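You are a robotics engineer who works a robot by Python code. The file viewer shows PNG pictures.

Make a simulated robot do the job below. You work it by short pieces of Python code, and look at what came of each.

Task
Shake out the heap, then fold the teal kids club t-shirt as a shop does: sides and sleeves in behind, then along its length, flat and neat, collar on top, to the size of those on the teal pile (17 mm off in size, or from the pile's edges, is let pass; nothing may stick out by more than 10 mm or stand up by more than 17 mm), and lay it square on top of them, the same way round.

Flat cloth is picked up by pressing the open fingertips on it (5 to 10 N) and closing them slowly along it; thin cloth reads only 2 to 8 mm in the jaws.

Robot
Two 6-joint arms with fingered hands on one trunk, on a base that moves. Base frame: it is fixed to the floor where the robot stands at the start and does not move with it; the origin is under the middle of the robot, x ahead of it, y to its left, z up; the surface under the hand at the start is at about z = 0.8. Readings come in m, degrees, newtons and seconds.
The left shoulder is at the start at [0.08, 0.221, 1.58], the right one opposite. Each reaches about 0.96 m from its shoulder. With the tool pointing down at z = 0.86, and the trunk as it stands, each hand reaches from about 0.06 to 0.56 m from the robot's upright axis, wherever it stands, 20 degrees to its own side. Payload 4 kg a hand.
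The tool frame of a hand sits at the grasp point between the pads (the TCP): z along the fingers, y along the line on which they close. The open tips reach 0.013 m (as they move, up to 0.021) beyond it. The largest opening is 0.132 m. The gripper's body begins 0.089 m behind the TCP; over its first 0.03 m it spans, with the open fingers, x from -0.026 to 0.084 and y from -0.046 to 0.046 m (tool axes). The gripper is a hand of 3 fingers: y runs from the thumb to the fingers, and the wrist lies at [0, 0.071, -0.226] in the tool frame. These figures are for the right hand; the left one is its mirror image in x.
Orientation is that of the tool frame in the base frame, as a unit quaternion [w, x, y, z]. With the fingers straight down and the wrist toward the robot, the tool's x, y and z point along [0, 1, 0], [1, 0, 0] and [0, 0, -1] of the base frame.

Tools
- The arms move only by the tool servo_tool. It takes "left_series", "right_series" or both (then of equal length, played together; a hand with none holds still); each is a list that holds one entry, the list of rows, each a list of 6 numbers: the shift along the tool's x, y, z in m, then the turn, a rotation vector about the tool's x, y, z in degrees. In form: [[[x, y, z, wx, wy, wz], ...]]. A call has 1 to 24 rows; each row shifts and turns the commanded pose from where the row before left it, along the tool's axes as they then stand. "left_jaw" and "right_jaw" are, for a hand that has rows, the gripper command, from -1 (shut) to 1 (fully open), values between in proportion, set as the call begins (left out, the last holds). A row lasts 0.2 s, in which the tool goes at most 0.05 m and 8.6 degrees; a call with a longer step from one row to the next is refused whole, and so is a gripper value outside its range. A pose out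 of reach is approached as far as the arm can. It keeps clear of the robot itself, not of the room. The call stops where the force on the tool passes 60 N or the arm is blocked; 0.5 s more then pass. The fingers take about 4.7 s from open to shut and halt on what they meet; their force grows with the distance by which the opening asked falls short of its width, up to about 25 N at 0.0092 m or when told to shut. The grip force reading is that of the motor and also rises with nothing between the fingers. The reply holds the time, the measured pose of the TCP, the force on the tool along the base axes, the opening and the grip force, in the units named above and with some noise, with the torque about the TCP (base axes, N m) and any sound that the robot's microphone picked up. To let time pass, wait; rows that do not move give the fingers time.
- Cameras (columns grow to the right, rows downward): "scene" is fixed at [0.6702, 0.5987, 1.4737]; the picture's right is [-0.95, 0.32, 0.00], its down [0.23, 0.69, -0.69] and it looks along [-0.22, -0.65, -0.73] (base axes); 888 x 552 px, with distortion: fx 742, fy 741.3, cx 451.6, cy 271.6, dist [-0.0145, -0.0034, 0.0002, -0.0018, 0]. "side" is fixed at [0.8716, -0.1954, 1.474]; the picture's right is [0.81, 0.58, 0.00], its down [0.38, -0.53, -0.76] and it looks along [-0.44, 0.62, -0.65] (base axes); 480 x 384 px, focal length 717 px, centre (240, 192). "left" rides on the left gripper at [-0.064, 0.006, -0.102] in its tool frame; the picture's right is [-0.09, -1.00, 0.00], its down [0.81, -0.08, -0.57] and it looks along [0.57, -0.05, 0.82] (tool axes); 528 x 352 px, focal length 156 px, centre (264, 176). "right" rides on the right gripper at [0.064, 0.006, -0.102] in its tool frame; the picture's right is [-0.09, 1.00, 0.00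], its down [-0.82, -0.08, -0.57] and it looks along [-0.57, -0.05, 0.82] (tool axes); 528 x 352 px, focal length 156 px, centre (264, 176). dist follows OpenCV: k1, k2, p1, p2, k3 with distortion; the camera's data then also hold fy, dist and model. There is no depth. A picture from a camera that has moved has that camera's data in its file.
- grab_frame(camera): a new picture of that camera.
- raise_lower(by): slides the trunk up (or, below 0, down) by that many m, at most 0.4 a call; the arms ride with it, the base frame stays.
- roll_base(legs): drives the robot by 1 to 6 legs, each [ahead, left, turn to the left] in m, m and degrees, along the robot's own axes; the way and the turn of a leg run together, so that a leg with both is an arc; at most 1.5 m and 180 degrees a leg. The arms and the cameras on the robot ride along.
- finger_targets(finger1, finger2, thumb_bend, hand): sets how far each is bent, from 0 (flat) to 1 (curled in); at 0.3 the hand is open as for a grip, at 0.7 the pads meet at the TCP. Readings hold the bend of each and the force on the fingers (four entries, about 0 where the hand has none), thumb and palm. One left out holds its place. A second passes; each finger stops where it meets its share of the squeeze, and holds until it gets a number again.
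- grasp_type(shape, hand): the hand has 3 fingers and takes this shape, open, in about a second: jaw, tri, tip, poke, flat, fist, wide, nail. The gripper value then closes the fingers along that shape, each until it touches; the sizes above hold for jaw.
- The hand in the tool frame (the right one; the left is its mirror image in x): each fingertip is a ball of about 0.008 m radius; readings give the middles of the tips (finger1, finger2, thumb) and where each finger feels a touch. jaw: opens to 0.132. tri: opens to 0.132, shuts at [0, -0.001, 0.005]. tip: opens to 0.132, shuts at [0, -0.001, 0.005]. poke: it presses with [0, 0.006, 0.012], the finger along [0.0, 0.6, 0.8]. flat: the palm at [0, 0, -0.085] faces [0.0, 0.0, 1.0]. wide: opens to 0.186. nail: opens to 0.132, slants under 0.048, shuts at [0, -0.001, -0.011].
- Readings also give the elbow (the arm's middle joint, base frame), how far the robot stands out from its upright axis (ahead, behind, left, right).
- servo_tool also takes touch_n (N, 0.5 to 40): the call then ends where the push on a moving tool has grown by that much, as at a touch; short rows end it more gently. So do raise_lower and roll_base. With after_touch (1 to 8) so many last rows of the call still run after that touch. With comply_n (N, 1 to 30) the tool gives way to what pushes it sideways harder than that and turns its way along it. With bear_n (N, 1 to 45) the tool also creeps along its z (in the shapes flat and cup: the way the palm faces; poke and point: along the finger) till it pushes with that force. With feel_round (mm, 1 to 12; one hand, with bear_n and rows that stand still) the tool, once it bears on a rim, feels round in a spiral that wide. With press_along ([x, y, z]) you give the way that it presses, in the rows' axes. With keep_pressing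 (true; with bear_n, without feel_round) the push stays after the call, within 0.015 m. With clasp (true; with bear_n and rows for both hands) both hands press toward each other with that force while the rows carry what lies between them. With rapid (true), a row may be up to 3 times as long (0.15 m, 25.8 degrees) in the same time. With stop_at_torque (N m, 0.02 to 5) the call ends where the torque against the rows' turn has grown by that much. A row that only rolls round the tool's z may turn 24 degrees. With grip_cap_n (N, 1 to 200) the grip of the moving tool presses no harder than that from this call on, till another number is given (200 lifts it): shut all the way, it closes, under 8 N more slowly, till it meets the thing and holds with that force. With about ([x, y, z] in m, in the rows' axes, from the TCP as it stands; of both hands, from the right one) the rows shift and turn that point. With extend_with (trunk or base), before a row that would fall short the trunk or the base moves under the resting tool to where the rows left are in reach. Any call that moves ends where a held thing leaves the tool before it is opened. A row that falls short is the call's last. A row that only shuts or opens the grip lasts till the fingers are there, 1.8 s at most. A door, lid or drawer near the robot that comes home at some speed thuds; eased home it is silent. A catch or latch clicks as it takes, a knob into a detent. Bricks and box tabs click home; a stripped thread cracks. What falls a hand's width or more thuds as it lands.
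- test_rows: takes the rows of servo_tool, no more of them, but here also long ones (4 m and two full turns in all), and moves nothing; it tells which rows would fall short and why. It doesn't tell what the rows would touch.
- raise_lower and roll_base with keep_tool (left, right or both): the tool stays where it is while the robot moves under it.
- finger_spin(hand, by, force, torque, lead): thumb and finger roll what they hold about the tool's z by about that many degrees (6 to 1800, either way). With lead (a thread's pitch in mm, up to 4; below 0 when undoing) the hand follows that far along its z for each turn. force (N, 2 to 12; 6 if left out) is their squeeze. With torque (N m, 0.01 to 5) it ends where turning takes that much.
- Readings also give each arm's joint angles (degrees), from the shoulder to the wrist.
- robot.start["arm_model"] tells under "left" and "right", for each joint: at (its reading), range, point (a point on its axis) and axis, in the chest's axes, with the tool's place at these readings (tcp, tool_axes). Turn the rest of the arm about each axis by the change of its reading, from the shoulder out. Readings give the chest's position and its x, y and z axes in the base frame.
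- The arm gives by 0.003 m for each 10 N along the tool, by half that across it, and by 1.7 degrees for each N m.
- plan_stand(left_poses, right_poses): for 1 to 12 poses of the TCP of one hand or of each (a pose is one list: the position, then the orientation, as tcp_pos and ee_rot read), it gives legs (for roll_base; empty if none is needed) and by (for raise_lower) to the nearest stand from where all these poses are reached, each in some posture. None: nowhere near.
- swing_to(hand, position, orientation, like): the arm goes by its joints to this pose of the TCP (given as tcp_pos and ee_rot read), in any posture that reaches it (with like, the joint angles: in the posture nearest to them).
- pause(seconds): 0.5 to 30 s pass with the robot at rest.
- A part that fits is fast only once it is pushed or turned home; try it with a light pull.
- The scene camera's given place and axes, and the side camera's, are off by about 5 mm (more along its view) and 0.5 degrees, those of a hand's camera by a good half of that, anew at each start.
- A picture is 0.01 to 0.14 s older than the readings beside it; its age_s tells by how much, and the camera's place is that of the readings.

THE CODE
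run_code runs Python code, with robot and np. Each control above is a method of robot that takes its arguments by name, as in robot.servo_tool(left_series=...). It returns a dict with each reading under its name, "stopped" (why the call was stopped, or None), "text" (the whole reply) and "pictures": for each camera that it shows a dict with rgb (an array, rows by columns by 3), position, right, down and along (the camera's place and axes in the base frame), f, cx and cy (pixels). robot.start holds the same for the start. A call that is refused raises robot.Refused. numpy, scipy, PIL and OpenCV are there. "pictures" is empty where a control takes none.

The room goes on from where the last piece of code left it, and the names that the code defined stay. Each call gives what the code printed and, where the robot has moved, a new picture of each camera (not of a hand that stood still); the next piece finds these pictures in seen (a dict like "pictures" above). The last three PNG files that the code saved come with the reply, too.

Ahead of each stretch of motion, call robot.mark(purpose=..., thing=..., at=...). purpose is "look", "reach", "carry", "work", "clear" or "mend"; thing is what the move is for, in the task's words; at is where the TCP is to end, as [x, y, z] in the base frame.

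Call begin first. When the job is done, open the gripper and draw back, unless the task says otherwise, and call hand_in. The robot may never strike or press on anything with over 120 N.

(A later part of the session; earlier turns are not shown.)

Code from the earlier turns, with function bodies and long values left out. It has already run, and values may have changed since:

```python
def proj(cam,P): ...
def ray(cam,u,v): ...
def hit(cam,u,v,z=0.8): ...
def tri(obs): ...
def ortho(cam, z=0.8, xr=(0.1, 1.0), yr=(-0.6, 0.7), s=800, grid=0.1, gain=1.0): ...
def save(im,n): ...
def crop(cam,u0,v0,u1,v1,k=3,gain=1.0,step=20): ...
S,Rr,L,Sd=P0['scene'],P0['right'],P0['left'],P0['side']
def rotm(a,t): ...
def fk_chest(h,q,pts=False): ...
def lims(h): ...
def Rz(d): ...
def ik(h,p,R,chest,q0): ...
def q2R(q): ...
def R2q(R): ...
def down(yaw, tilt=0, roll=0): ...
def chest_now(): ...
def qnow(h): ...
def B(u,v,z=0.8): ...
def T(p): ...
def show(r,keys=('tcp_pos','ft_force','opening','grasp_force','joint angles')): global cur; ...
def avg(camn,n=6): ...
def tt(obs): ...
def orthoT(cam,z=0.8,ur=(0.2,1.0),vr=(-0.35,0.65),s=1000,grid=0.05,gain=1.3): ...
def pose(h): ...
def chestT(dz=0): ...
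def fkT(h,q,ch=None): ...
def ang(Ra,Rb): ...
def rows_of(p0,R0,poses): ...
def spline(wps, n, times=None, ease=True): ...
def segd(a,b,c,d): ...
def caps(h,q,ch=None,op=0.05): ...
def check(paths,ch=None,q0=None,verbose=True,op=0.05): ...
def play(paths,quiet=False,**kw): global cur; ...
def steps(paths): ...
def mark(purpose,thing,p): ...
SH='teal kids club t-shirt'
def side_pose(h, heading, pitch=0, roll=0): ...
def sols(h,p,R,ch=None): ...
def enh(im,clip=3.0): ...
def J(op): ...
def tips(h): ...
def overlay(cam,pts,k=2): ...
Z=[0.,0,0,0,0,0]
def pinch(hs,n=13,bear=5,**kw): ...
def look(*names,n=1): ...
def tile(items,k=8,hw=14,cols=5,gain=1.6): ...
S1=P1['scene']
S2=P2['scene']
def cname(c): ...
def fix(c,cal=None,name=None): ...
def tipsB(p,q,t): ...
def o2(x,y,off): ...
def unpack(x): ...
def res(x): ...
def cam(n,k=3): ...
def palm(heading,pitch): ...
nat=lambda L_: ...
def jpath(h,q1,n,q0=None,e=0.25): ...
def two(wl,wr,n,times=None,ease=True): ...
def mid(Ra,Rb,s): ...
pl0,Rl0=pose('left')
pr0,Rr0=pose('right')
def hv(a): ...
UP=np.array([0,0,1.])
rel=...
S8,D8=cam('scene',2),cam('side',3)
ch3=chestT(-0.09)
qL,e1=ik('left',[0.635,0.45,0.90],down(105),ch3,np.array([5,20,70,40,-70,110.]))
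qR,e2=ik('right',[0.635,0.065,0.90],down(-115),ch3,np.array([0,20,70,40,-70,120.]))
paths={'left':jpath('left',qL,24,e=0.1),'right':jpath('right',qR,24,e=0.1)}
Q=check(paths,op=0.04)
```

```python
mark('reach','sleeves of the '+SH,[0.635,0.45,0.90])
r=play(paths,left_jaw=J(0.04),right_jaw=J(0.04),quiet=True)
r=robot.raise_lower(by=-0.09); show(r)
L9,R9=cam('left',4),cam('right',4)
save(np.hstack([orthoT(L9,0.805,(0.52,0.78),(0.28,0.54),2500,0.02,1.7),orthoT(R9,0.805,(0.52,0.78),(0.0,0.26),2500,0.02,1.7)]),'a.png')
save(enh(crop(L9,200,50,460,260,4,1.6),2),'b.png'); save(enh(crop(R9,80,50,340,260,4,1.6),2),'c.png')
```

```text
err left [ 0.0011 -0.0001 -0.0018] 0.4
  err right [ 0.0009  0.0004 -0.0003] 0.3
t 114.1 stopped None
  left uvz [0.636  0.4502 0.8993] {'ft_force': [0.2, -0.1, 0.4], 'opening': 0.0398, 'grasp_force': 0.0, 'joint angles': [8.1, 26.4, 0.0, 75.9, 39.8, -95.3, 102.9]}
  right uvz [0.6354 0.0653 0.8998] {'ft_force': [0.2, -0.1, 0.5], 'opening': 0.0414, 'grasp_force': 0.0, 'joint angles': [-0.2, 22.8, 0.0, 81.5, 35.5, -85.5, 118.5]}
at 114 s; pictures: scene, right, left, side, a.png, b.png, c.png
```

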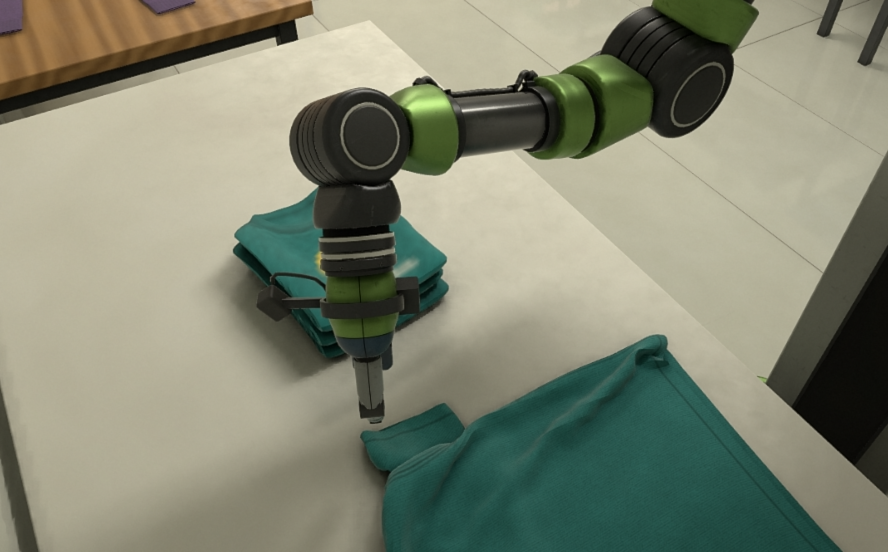

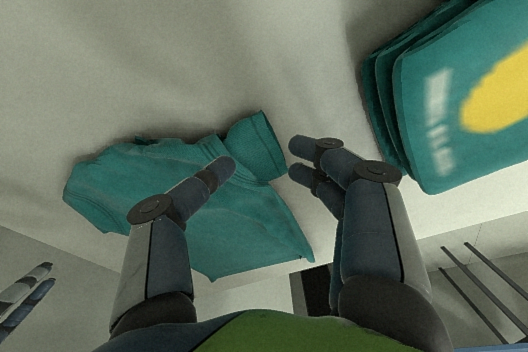

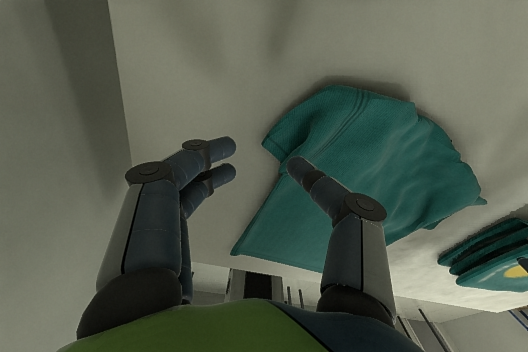

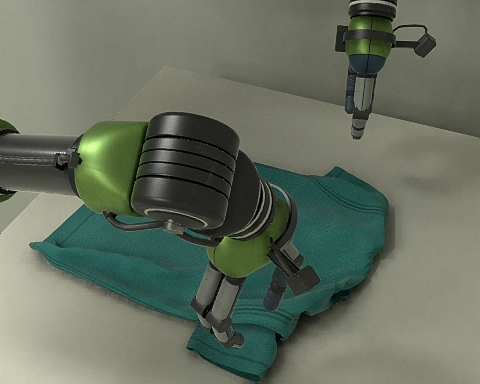

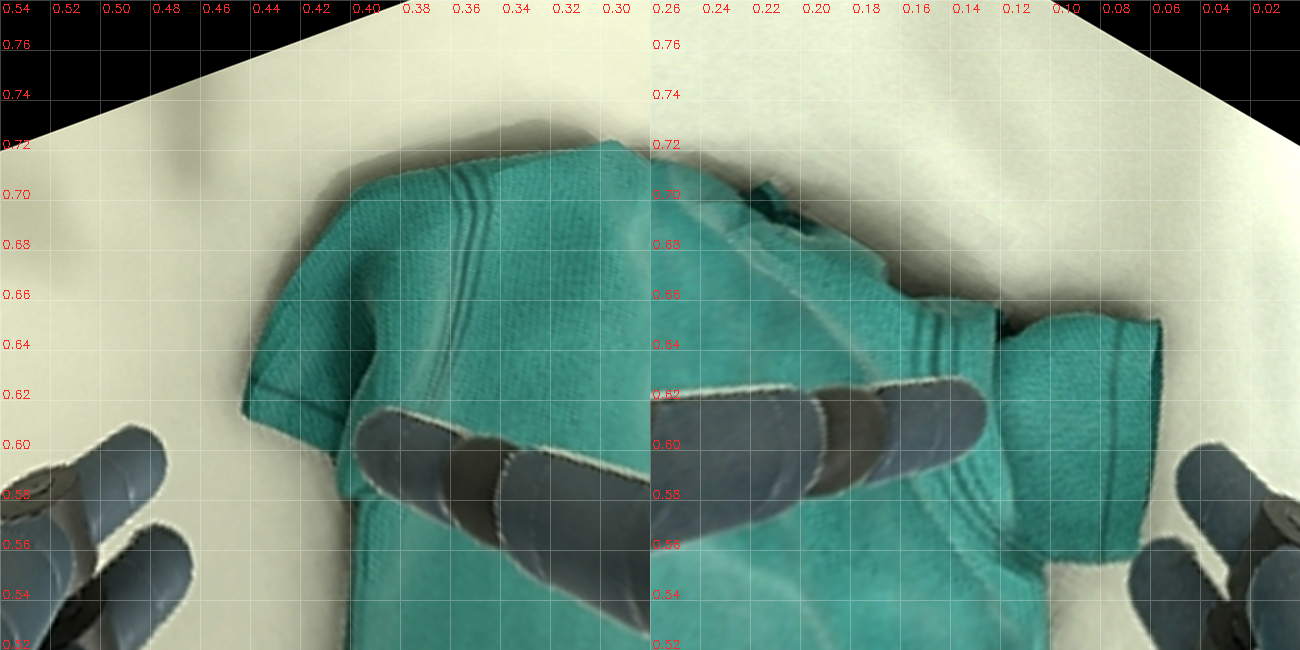

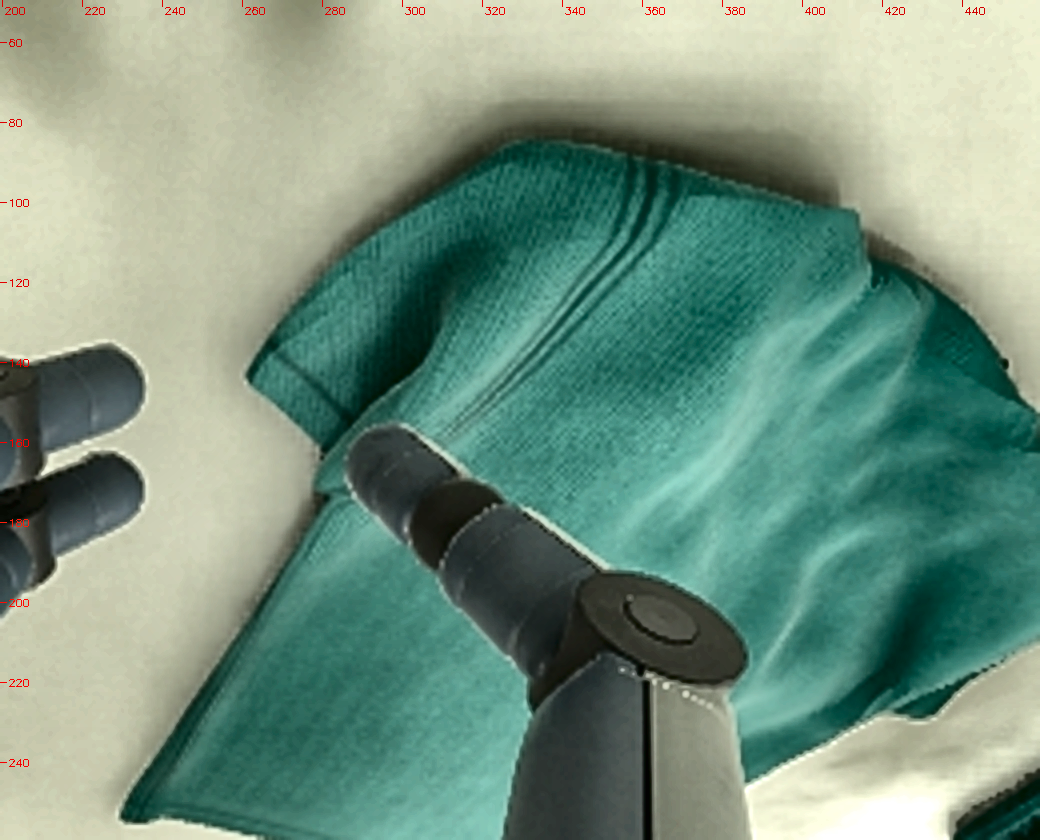

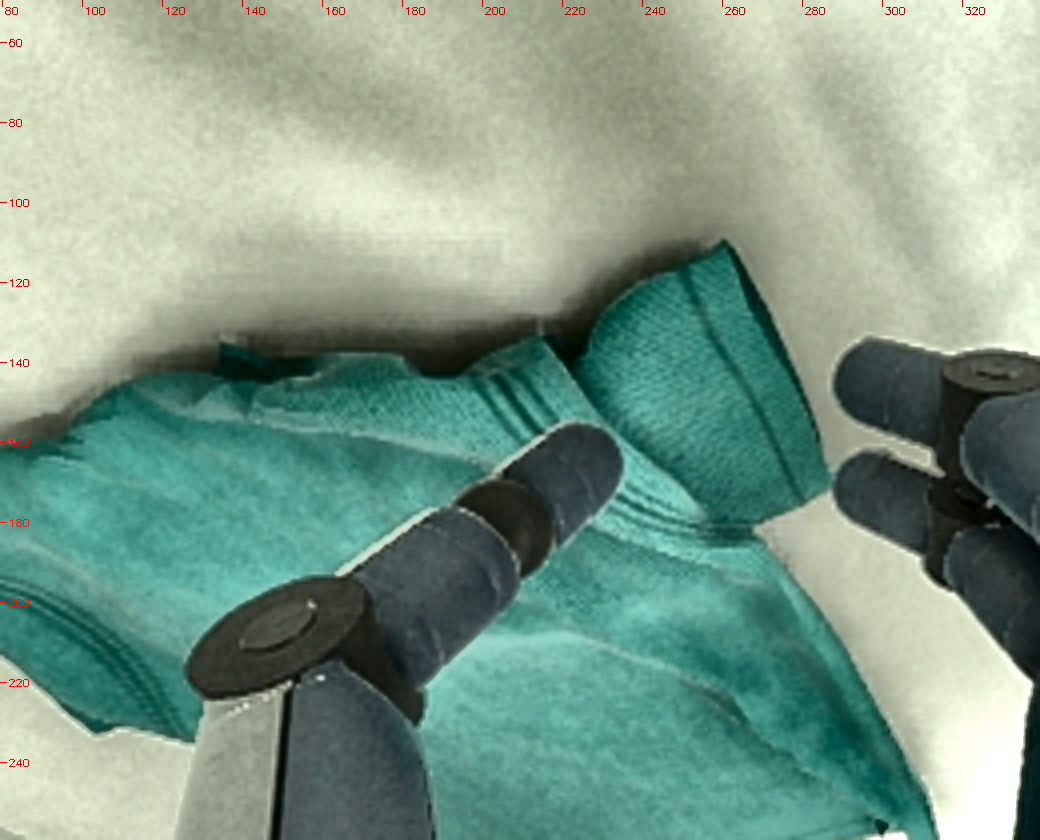

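```python
def descend(targets,n=7,jaws={},z1=0.8145,**kw):
    paths={}
    for h,(uv,R) in targets.items():
        p0,R0=pose(h); paths[h]=spline([(p0,R0),(np.array([*uv,z1+0.03]),R),(np.array([*uv,z1+0.004]),R)],n,times=[0,2,3],ease=False)+[(np.array([*uv,z1+0.001]),R),(np.array([*uv,z1]),R)]
    steps(paths); check(paths,op=0.03)
    r=play(paths,**{h+'_jaw':J(o) for h,o in jaws.items()},**kw)
    for h in targets: print(h,r[h+'_finger forces'],r.get(h+'_touch'))
    return r
mark('reach','sleeves of the '+SH,[0.631,0.431,0.814])
r=descend({'left':((0.631,0.431),down(85)),'right':((0.644,0.079),down(-148))},n=7,jaws={'left':0.03,'right':0.03})
```

```text
left 9 max step 0.0138 4.28
right 9 max step 0.0134 7.11
left maxerr 0.0000 at 0 qmin [  6.  27.  53.  39. -97.  78.] qmax [  8.  31.  72.  40. -93.  98.] maxdq 4.8 end [  6.  31.  53.  39. -93.  78.]
right maxerr 0.0000 at 7 qmin [ -5.  20.  71.  19. -79. 124.] qmax [ -1.  23.  80.  33. -56. 149.] maxdq 7.2 end [ -5.  20.  71.  20. -56. 147.]
arm gap [0.255 5.    6.    3.   ]
t 116.2 stopped None
  left uvz [0.6322 0.431  0.8151] {'ft_force': [-0.4, -0.8, 4.2], 'opening': 0.0294, 'grasp_force': 0.0, 'joint angles': [6.1, 30.6, 0.0, 54.8, 39.2, -93.9, 78.2]}
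  right uvz [0.6447 0.0797 0.8159] {'ft_force': [0.2, 0.2, 3.6], 'opening': 0.0309, 'grasp_force': 0.0, 'joint angles': [-4.7, 19.0, 0.0, 73.0, 20.6, -56.3, 147.4]}
  err left [0.0012 0.     0.0006] 0.2
  err right [0.0007 0.0007 0.0014] 0.5
left [0.0, 0.0, 0.0, 0.0, 0.0, 0.0] None
right [0.1, 0.1, 0.0, 0.1, 0.0, 0.0] None
at 116 s; pictures: scene, right, left, side
```

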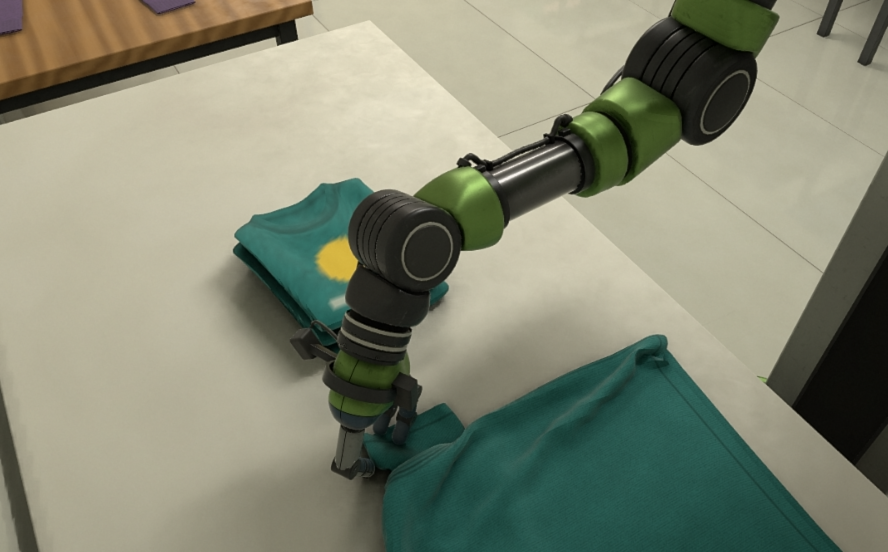

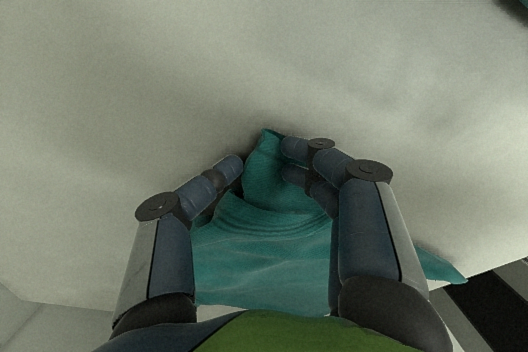

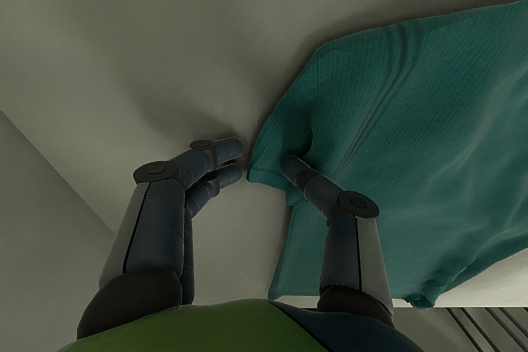

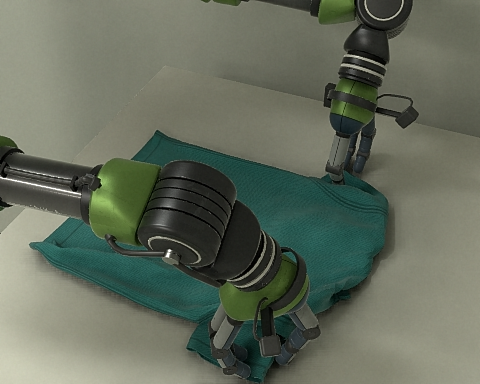

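```python
r=pinch(['left','right'],n=6,bear=6)
L10,R10=cam('left',2),cam('right',2)
save(np.hstack([enh(crop(L10,200,100,330,230,5,1.6),2),enh(crop(R10,200,100,330,230,5,1.6),2)]),'a.png')
```

```text
t 119.3 stopped None
  left uvz [0.6324 0.431  0.8145] {'ft_force': [-0.3, 0.2, 6.6], 'opening': 0.0, 'grasp_force': 25.5, 'joint angles': [6.1, 30.7, 0.0, 54.6, 39.2, -93.7, 78.1]}
  right uvz [0.6451 0.0794 0.8161] {'ft_force': [0.0, 0.2, 5.6], 'opening': 0.0, 'grasp_force': 24.6, 'joint angles': [-4.6, 19.1, 0.0, 72.9, 20.8, -56.4, 147.2]}
left [0.0, 0.0, 0.1, 0.0, 0.0, 0.0] [[-0.0122, 0.0047, 0.0059], [0.0121, 0.0056, 0.0051], [-0.0002, -0.0061, 0.0033]] None
right [0.0, 0.0, 0.0, 0.0, 0.0, 0.0] [[0.0123, 0.0059, 0.0044], [-0.0122, 0.0078, 0.0062], [0.0004, -0.0067, 0.005]] None
at 119 s; pictures: scene, right, left, side, a.png
```

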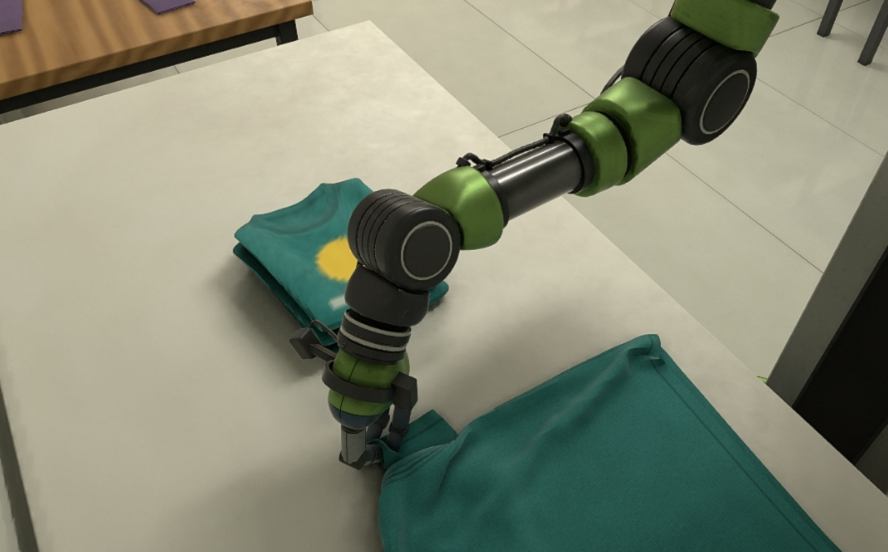

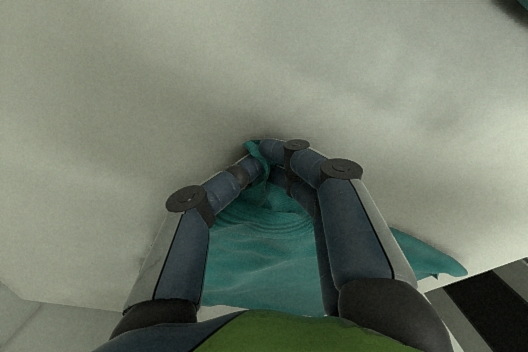

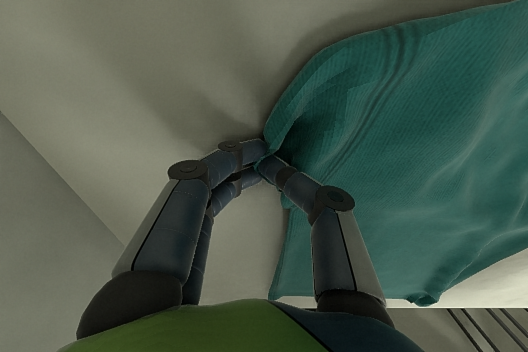

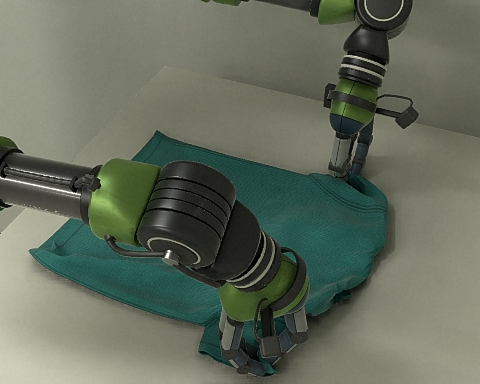

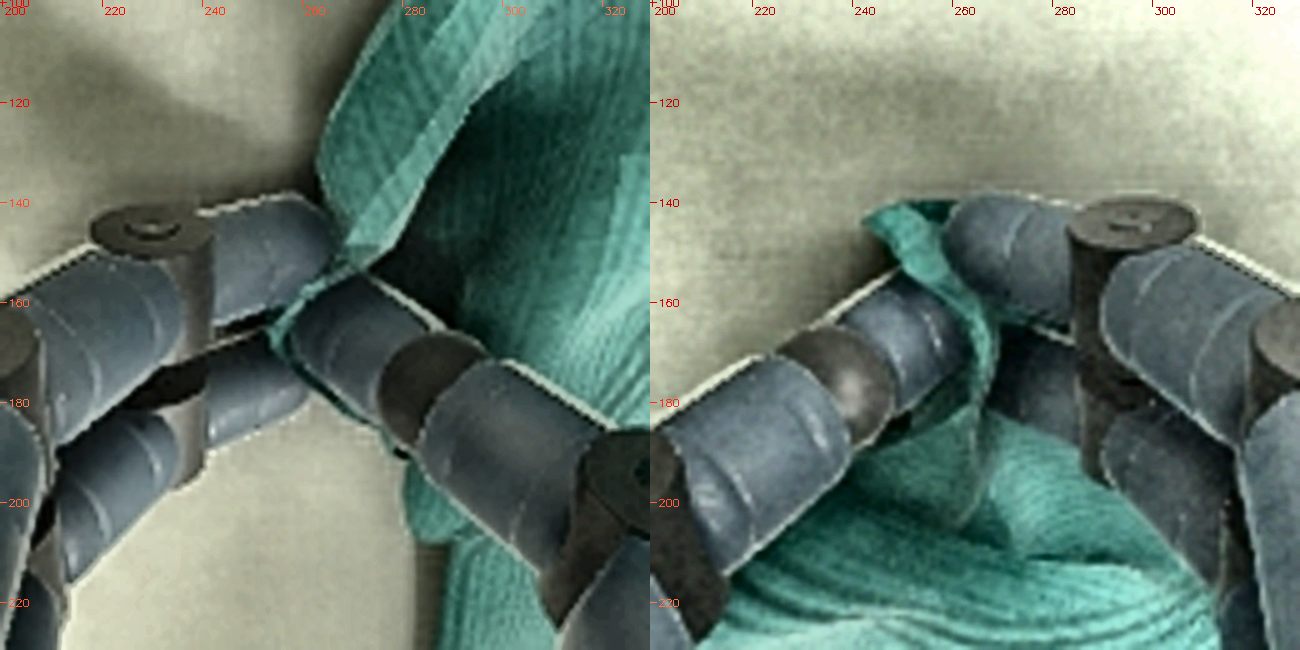

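```python
pl0,Rl0=pose('left'); pr0,Rr0=pose('right')
paths=two([(pl0,Rl0),(np.array([0.637,0.445,0.85]),down(80)),(np.array([0.66,0.476,0.885]),down(70))],
          [(pr0,Rr0),(np.array([0.648,0.068,0.85]),down(-150)),(np.array([0.66,0.042,0.885]),down(-150))],9)
steps(paths); Q=check(paths,op=0)
mark('work','spread the sleeves of the '+SH,paths['left'][-1][0])
r=play(paths)
D10=cam('side',2); save(enh(crop(D10,150,110,450,384,4,1.7),2),'a.png')
```

```text
left 9 max step 0.0128 2.48
right 9 max step 0.0117 0.63
left maxerr 0.0000 at 6 qmin [   6.   32.   48.   36. -108.   66.] qmax [  9.  41.  56.  39. -95.  77.] maxdq 2.4 end [   9.   41.   48.   36. -108.   66.]
right maxerr 0.0000 at 3 qmin [ -5.  20.  73.  19. -67. 148.] qmax [ -1.  22.  80.  20. -57. 150.] maxdq 1.7 end [ -1.  22.  80.  20. -67. 149.]
arm gap [0.259 0.    6.    3.   ]
t 122.4 stopped None
  left uvz [0.6582 0.4758 0.8838] {'ft_force': [-0.2, -0.9, 1.0], 'opening': 0.0, 'grasp_force': 25.7, 'joint angles': [9.3, 38.9, 0.0, 52.4, 35.9, -109.3, 66.8]}
  right uvz [0.6589 0.0428 0.8827] {'ft_force': [-0.3, 0.7, 0.3], 'opening': 0.0, 'grasp_force': 24.8, 'joint angles': [-1.0, 21.2, 0.0, 81.1, 19.1, -67.4, 149.5]}
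  err left [-0.0018 -0.0002 -0.0012] 0.4
  err right [-0.0011  0.0008 -0.0023] 0.6
at 125 s; pictures: scene, right, left, side, a.png
```

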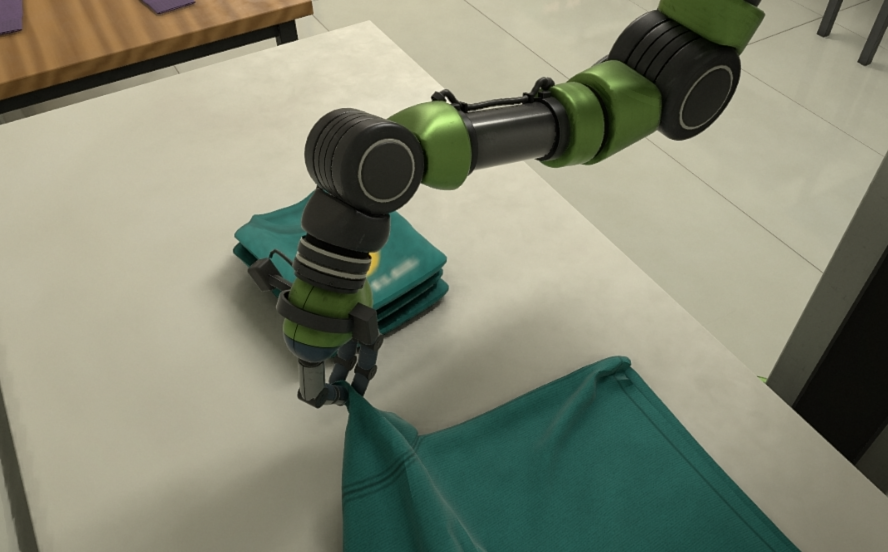

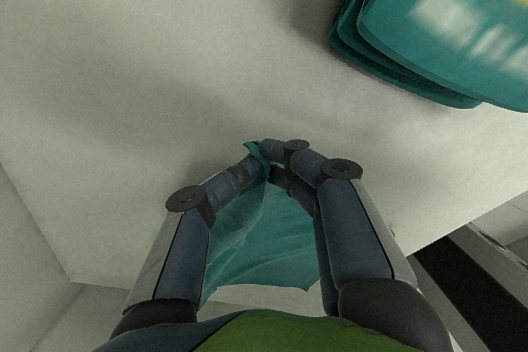

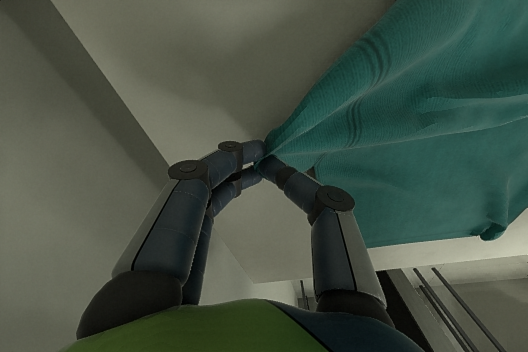

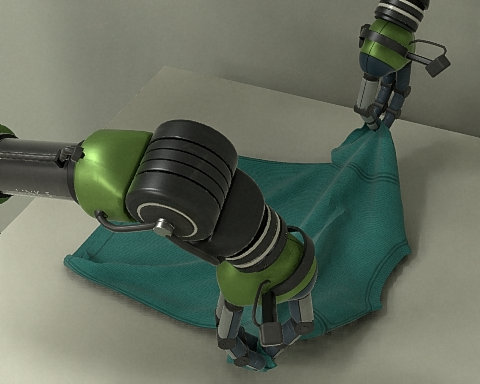

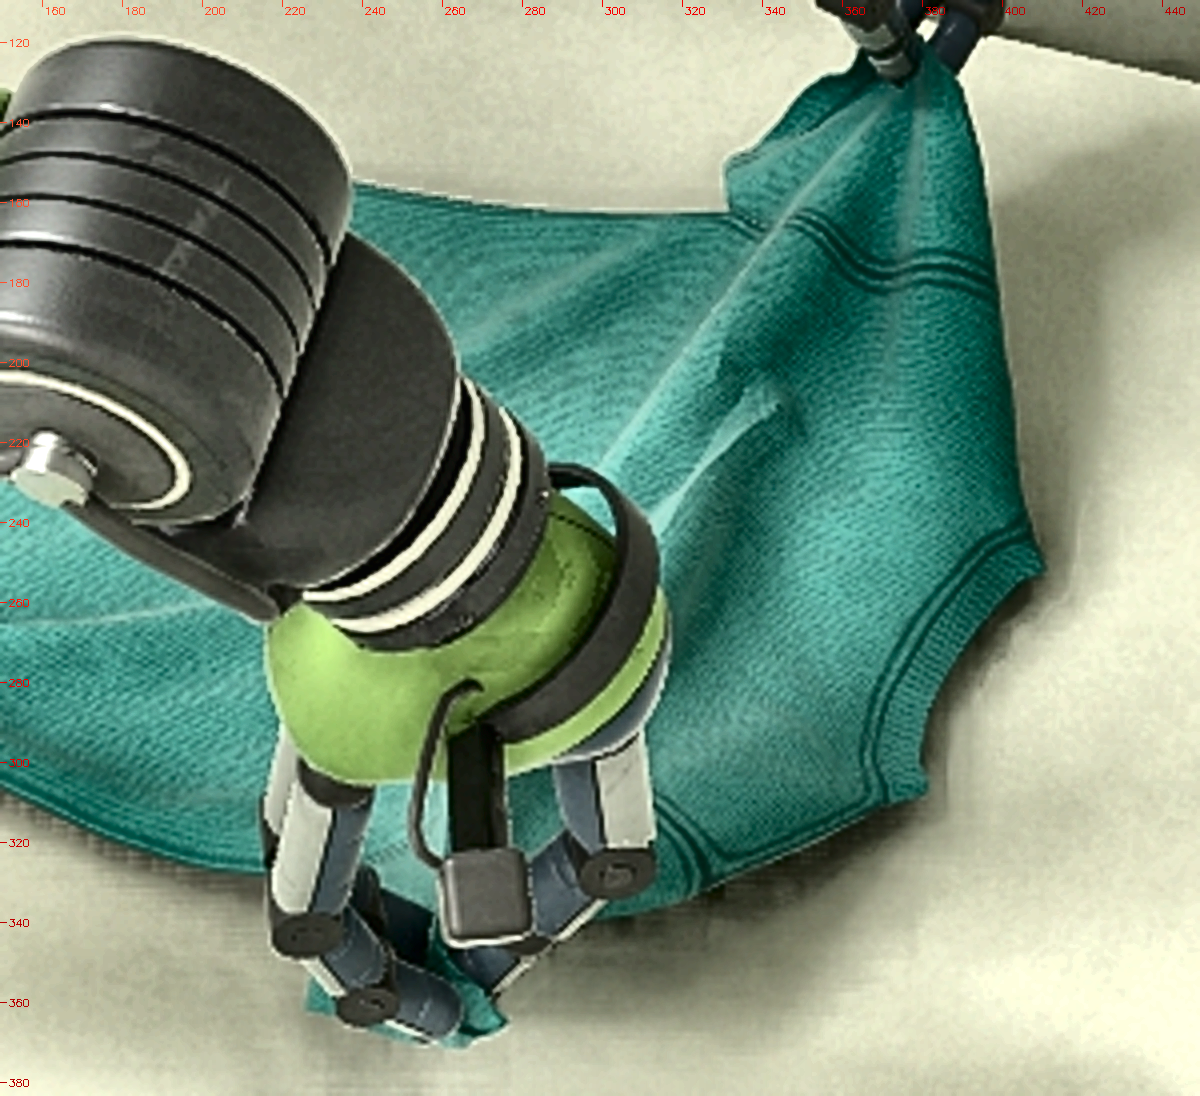

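```python
pl0,Rl0=pose('left'); pr0,Rr0=pose('right')
paths=two([(pl0,Rl0),(np.array([0.663,0.483,0.85]),down(70)),(np.array([0.663,0.487,0.819]),down(70))],
          [(pr0,Rr0),(np.array([0.661,0.036,0.85]),down(-150)),(np.array([0.66,0.032,0.819]),down(-150))],7)
steps(paths); Q=check(paths,op=0)
mark('work','spread the sleeves of the '+SH,paths['left'][-1][0])
r=play(paths)
S11,D11=cam('scene',2),cam('side',3)
save(np.hstack([orthoT(S11,0.803,(0.25,0.85),(-0.05,0.6),1000),orthoT(D11,0.803,(0.25,0.85),(-0.05,0.6),1000,gain=1.6)]),'a.png')
```

```text
left 7 max step 0.0126 0.12
right 7 max step 0.0123 0.19
left maxerr 0.0000 at 3 qmin [  10.   41.   17.   34. -107.   53.] qmax [ 10.  51.  47.  35. -91.  65.] maxdq 7.4 end [ 10.  51.  17.  34. -91.  53.]
right maxerr 0.0000 at 3 qmin [ -1.  22.  69.  19. -66. 144.] qmax [  0.  22.  79.  22. -57. 149.] maxdq 2.4 end [  0.  22.  69.  22. -57. 144.]
arm gap [0.322 0.    0.    0.   ]
t 127.9 stopped None
  left uvz [0.6646 0.4869 0.818 ] {'ft_force': [-0.2, -0.4, 1.1], 'opening': 0.0, 'grasp_force': 24.7, 'joint angles': [10.4, 48.3, 0.0, 23.4, 33.7, -94.1, 54.7]}
  right uvz [0.6603 0.0315 0.8185] {'ft_force': [0.0, 0.1, 1.5], 'opening': 0.0, 'grasp_force': 24.9, 'joint angles': [0.4, 21.2, 0.0, 70.4, 22.4, -57.6, 143.7]}
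  err left [ 0.0016 -0.0001 -0.001 ] 0.2
  err right [ 0.0003 -0.0005 -0.0005] 0.1
at 128 s; pictures: scene, right, left, side, a.png
```

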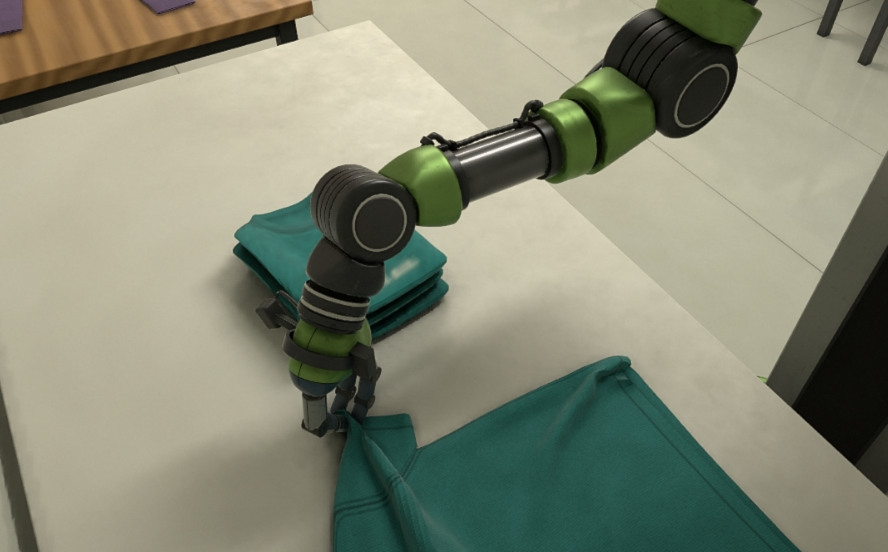

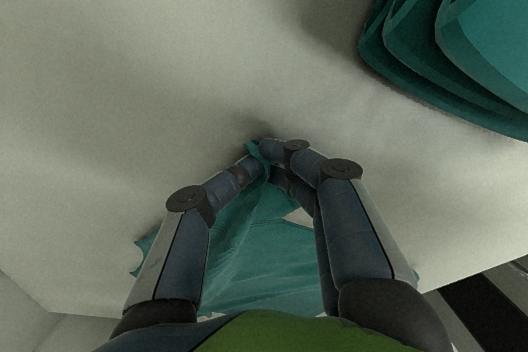

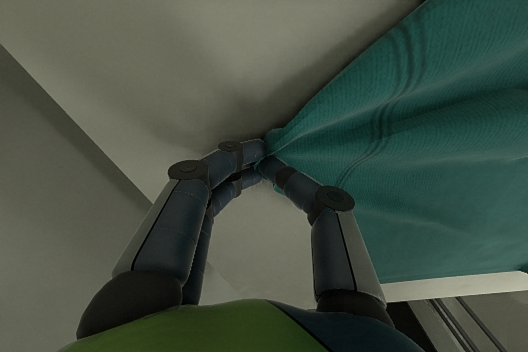

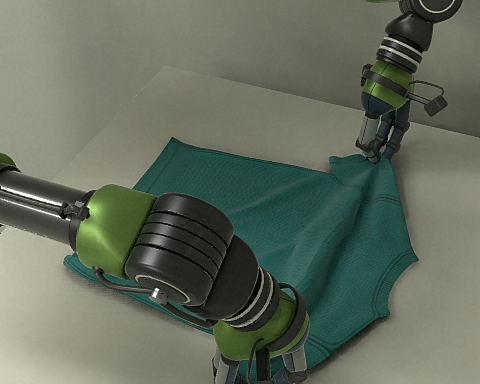

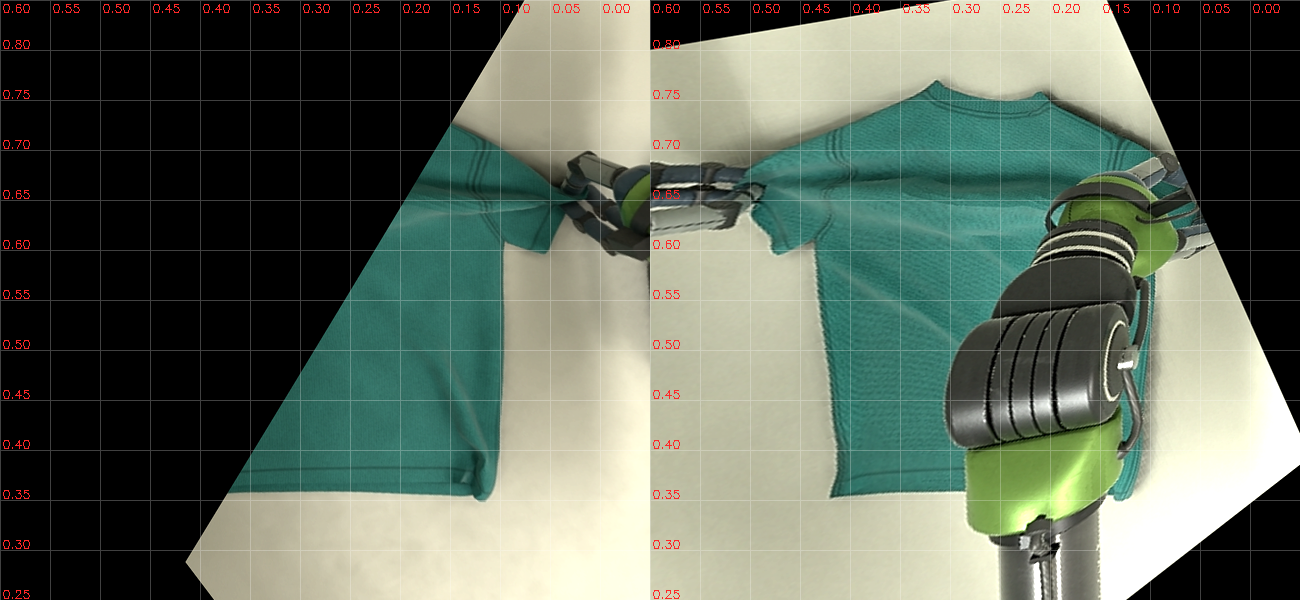

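```python
Rf=fix(Rr); Sf=fix(S1); S2f=fix(S2)
for n,o in dict(nearFold=[(S2f,446,258),(Rf,205.5,126)],nearSh=[(S2f,357,177.5),(Rf,259,204)],farSh=[(S2f,234,235),(Rf,342,176)],farFold=[(S2f,319,329),(Rf,312,68)]).items(): print(n,tt(o))
save(np.hstack([orthoT(Rf,0.854,(0.44,0.72),(-0.31,-0.01),2200,0.02,1.3),orthoT(S2f,0.854,(0.44,0.72),(-0.31,-0.01),2200,0.02,1.3)]),'a.png')
save(enh(crop(S11,560,335,680,435,8,1.5,10),2),'b.png')
```

```text
nearFold (array([ 0.4708, -0.0791,  0.8546]), [array([-0.2,  0.1]), array([-0.2,  0.1])])
nearSh (array([ 0.4946, -0.2677,  0.8537]), [array([-0.3, -0. ]), array([-0.2, -0. ])])
farSh (array([ 0.6706, -0.2419,  0.8573]), [array([-0.2, -0.3]), array([-0.1, -0.2])])
farFold (array([ 0.6411, -0.0556,  0.8554]), [array([1. , 0.2]), array([0.8, 0.3])])
at 128 s; pictures: a.png, b.png
```

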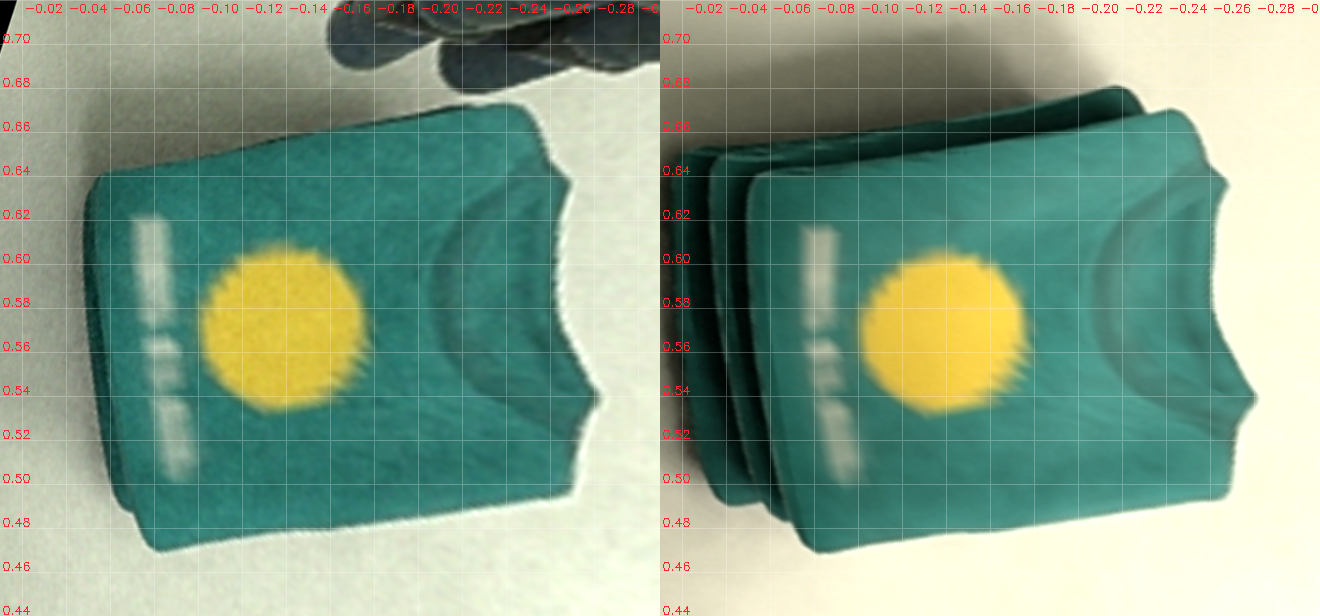

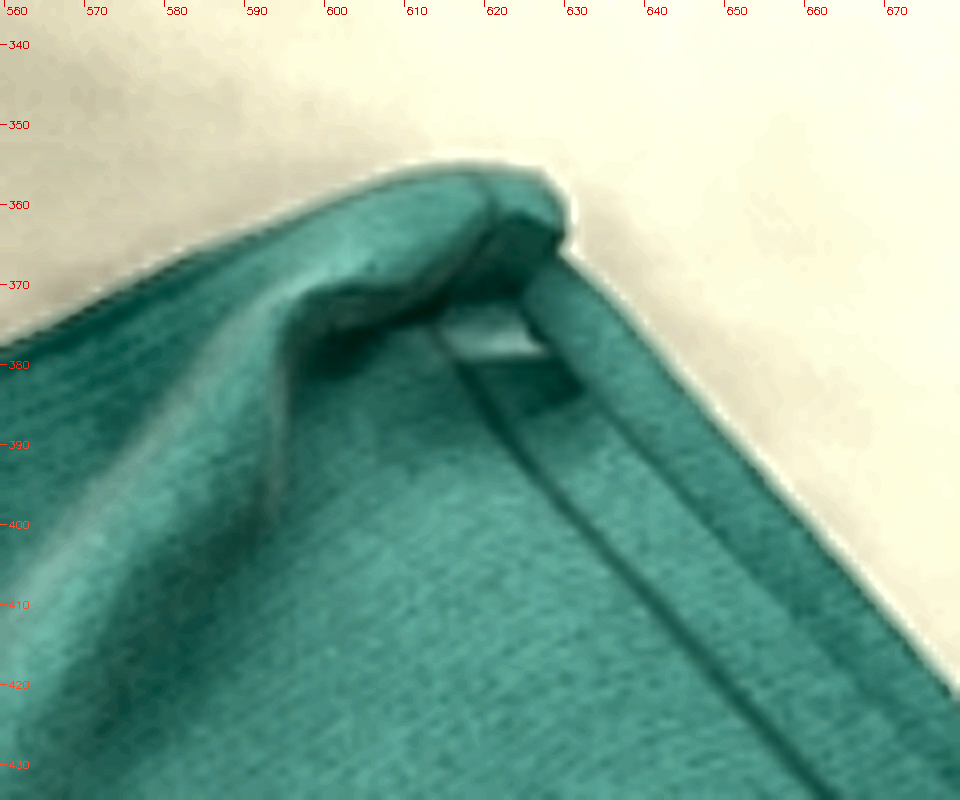

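```python
pr0,Rr0=pose('right')
ps=spline([(pr0,Rr0),(pr0+[0,0,0.004],Rr0),(pr0+[0,-0.003,0.035],Rr0),(np.array([0.56,0.13,0.90]),down(-130)),(np.array([0.42,0.35,0.90]),down(-100)),(np.array([0.379,0.405,0.875]),down(-92))],22,times=[0,3.5,6,11,18,22],ease=False)
steps({'right':ps}); Q=check({'right':ps},op=0.03)
mark('reach','left hem corner of the '+SH,ps[-1][0])
r=play({'right':ps},right_jaw=J(0.03))
S12,D12,R12=cam('scene',2),cam('side',3),cam('right',3)
save(np.hstack([orthoT(S12,0.803,(0.25,0.85),(-0.05,0.6),1000),orthoT(D12,0.803,(0.25,0.85),(-0.05,0.6),1000,gain=1.6)]),'a.png')
save(orthoT(R12,0.803,(0.3,0.5),(0.3,0.5),3500,0.02,1.7),'b.png')
```

```text
right 22 max step 0.0423 4.29
right maxerr 0.0000 at 12 qmin [-49.   7.  69.  21. -78. 141.] qmax [  1.  22. 103.  25. -57. 146.] maxdq 6.2 end [-49.  11.  94.  25. -73. 141.]
arm gap [ 0.072 21.     0.     2.   ]
t 133.8 stopped None
  left uvz [0.6643 0.4876 0.8179] {'ft_force': [0.1, -0.6, 1.2], 'opening': 0.0, 'grasp_force': 25.3, 'joint angles': [10.4, 48.5, 0.0, 22.9, 33.6, -93.9, 54.5]}
  right uvz [0.3795 0.4057 0.875 ] {'ft_force': [0.2, -0.1, 0.2], 'opening': 0.0309, 'grasp_force': 0.0, 'joint angles': [-48.8, 10.4, 0.0, 94.8, 24.7, -73.0, 140.7]}
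  err right [0.0005 0.0007 0.    ] 0.4
at 135 s; pictures: scene, right, side, a.png, b.png
```

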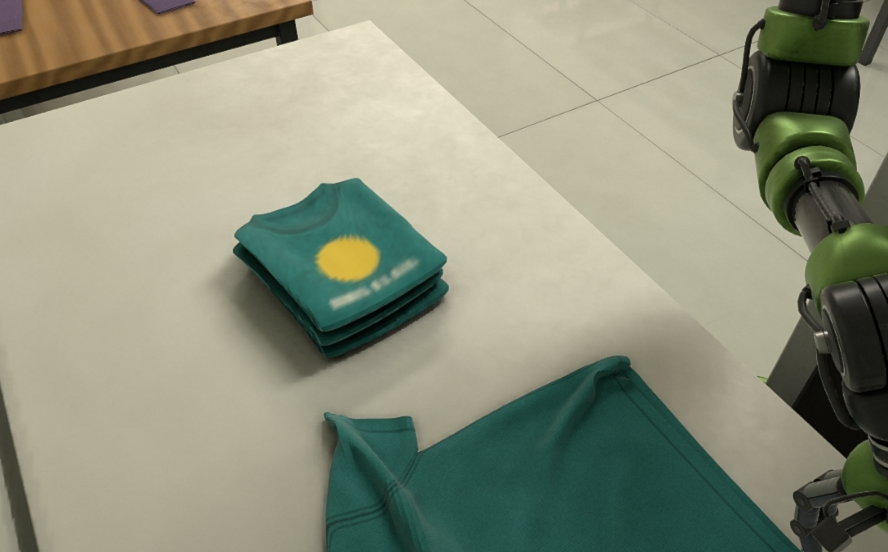

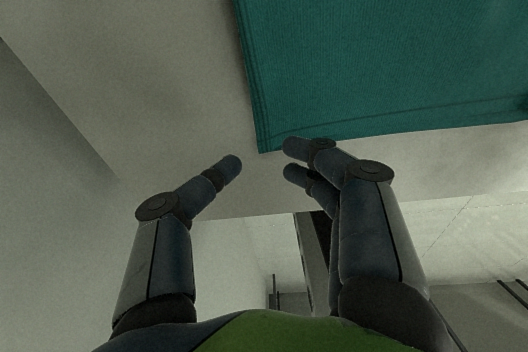

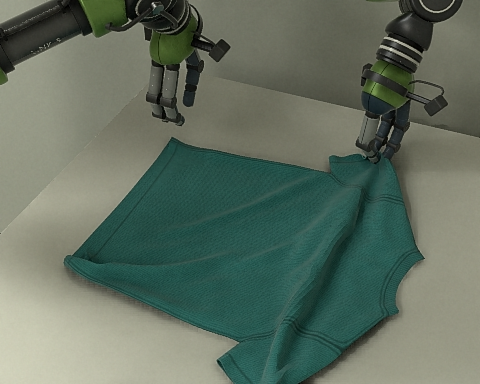

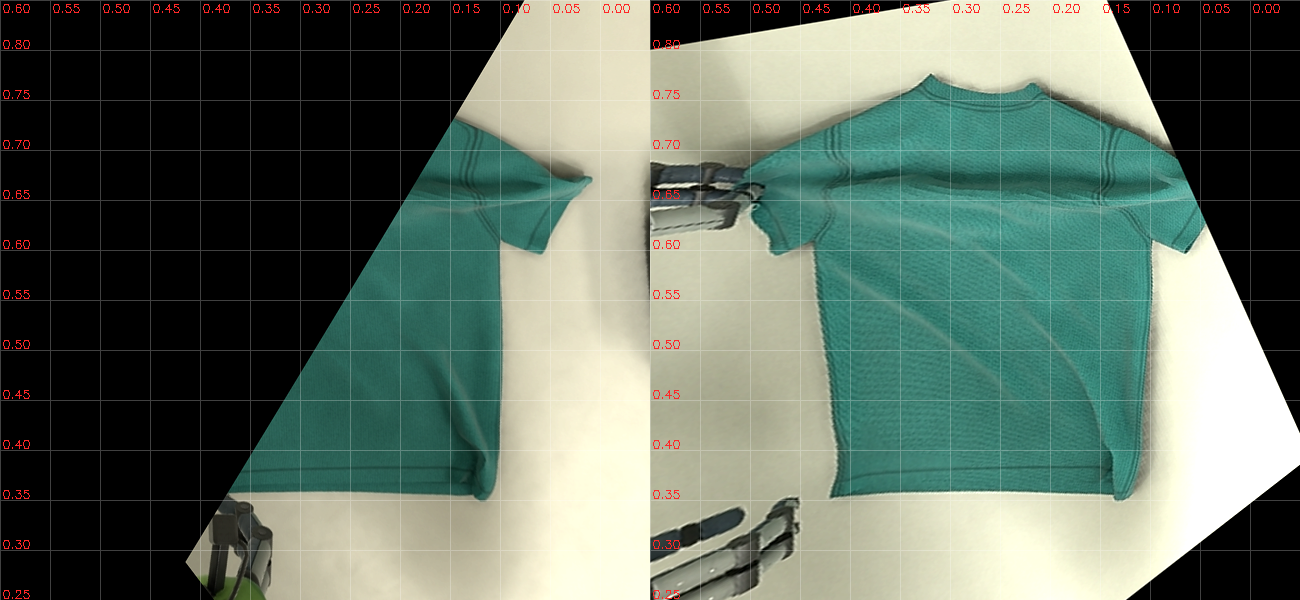

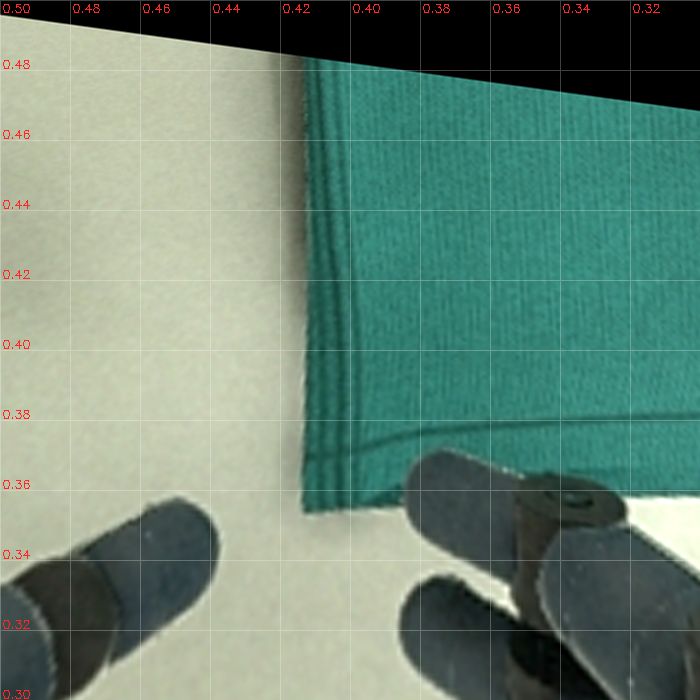

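```python
def scoop(shifts,n=6,bear=6):
    # close while the hand shifts (table-frame vectors), so that the digit on the cloth stays put
    ser={}
    for h,d in shifts.items():
        p,R=pose(h); s=R.T@np.array(d,float)/4; s[2]=0
        ser[h+'_series']=[[[float(s[0]),float(s[1]),0.,0.,0.,0.]]*4+[Z]*(n-4)]; ser[h+'_jaw']=-1
    r=robot.servo_tool(**ser,bear_n=bear); show(r)
    for h in shifts: print(h,r[h+'_fingertips'])
    return r
mark('reach','left hem corner of the '+SH,[0.377,0.404,0.814])
r=descend({'right':((0.377,0.404),down(-90))},n=4,z1=0.814)
r=scoop({'right':[0,-0.012,0]})
R12=cam('right',2); save(enh(crop(R12,190,90,340,230,6,1.6),2),'a.png')
```

```text
right 6 max step 0.0205 0.8
right maxerr 0.0000 at 4 qmin [-48.  10.  84.  26. -72. 134.] qmax [-48.  11.  93.  28. -65. 139.] maxdq 3.4 end [-48.  10.  84.  28. -65. 134.]
arm gap [0.08 0.   0.   2.  ]
t 136.9 stopped None
  left uvz [0.664  0.4875 0.818 ] {'ft_force': [0.1, -0.5, 1.1], 'opening': 0.0, 'grasp_force': 24.9, 'joint angles': [10.4, 48.5, 0.0, 22.8, 33.6, -93.9, 54.5]}
  right uvz [0.377  0.4031 0.8157] {'ft_force': [-0.4, -0.8, 4.5], 'opening': 0.031, 'grasp_force': 0.0, 'joint angles': [-48.6, 9.9, 0.0, 85.6, 27.2, -65.8, 134.5]}
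  err right [ 0.     -0.0009  0.0017] 0.4
right [0.0, 0.0, 0.0, 0.0, 0.0, 0.0] None
t 139.2 stopped None
  left uvz [0.6639 0.4872 0.8182] {'ft_force': [-0.2, -0.5, 1.1], 'opening': 0.0, 'grasp_force': 24.8, 'joint angles': [10.4, 48.6, 0.0, 22.7, 33.6, -93.8, 54.4]}
  right uvz [0.3771 0.3909 0.8164] {'ft_force': [0.4, -0.6, 6.9], 'opening': 0.0, 'grasp_force': 25.5, 'joint angles': [-47.5, 8.5, 0.0, 87.5, 27.7, -66.6, 133.7]}
right [[0.0114, 0.0051, 0.0058], [-0.0124, 0.0036, 0.0052], [0.0002, -0.0088, 0.0048]]
at 141 s; pictures: scene, right, side, a.png
```

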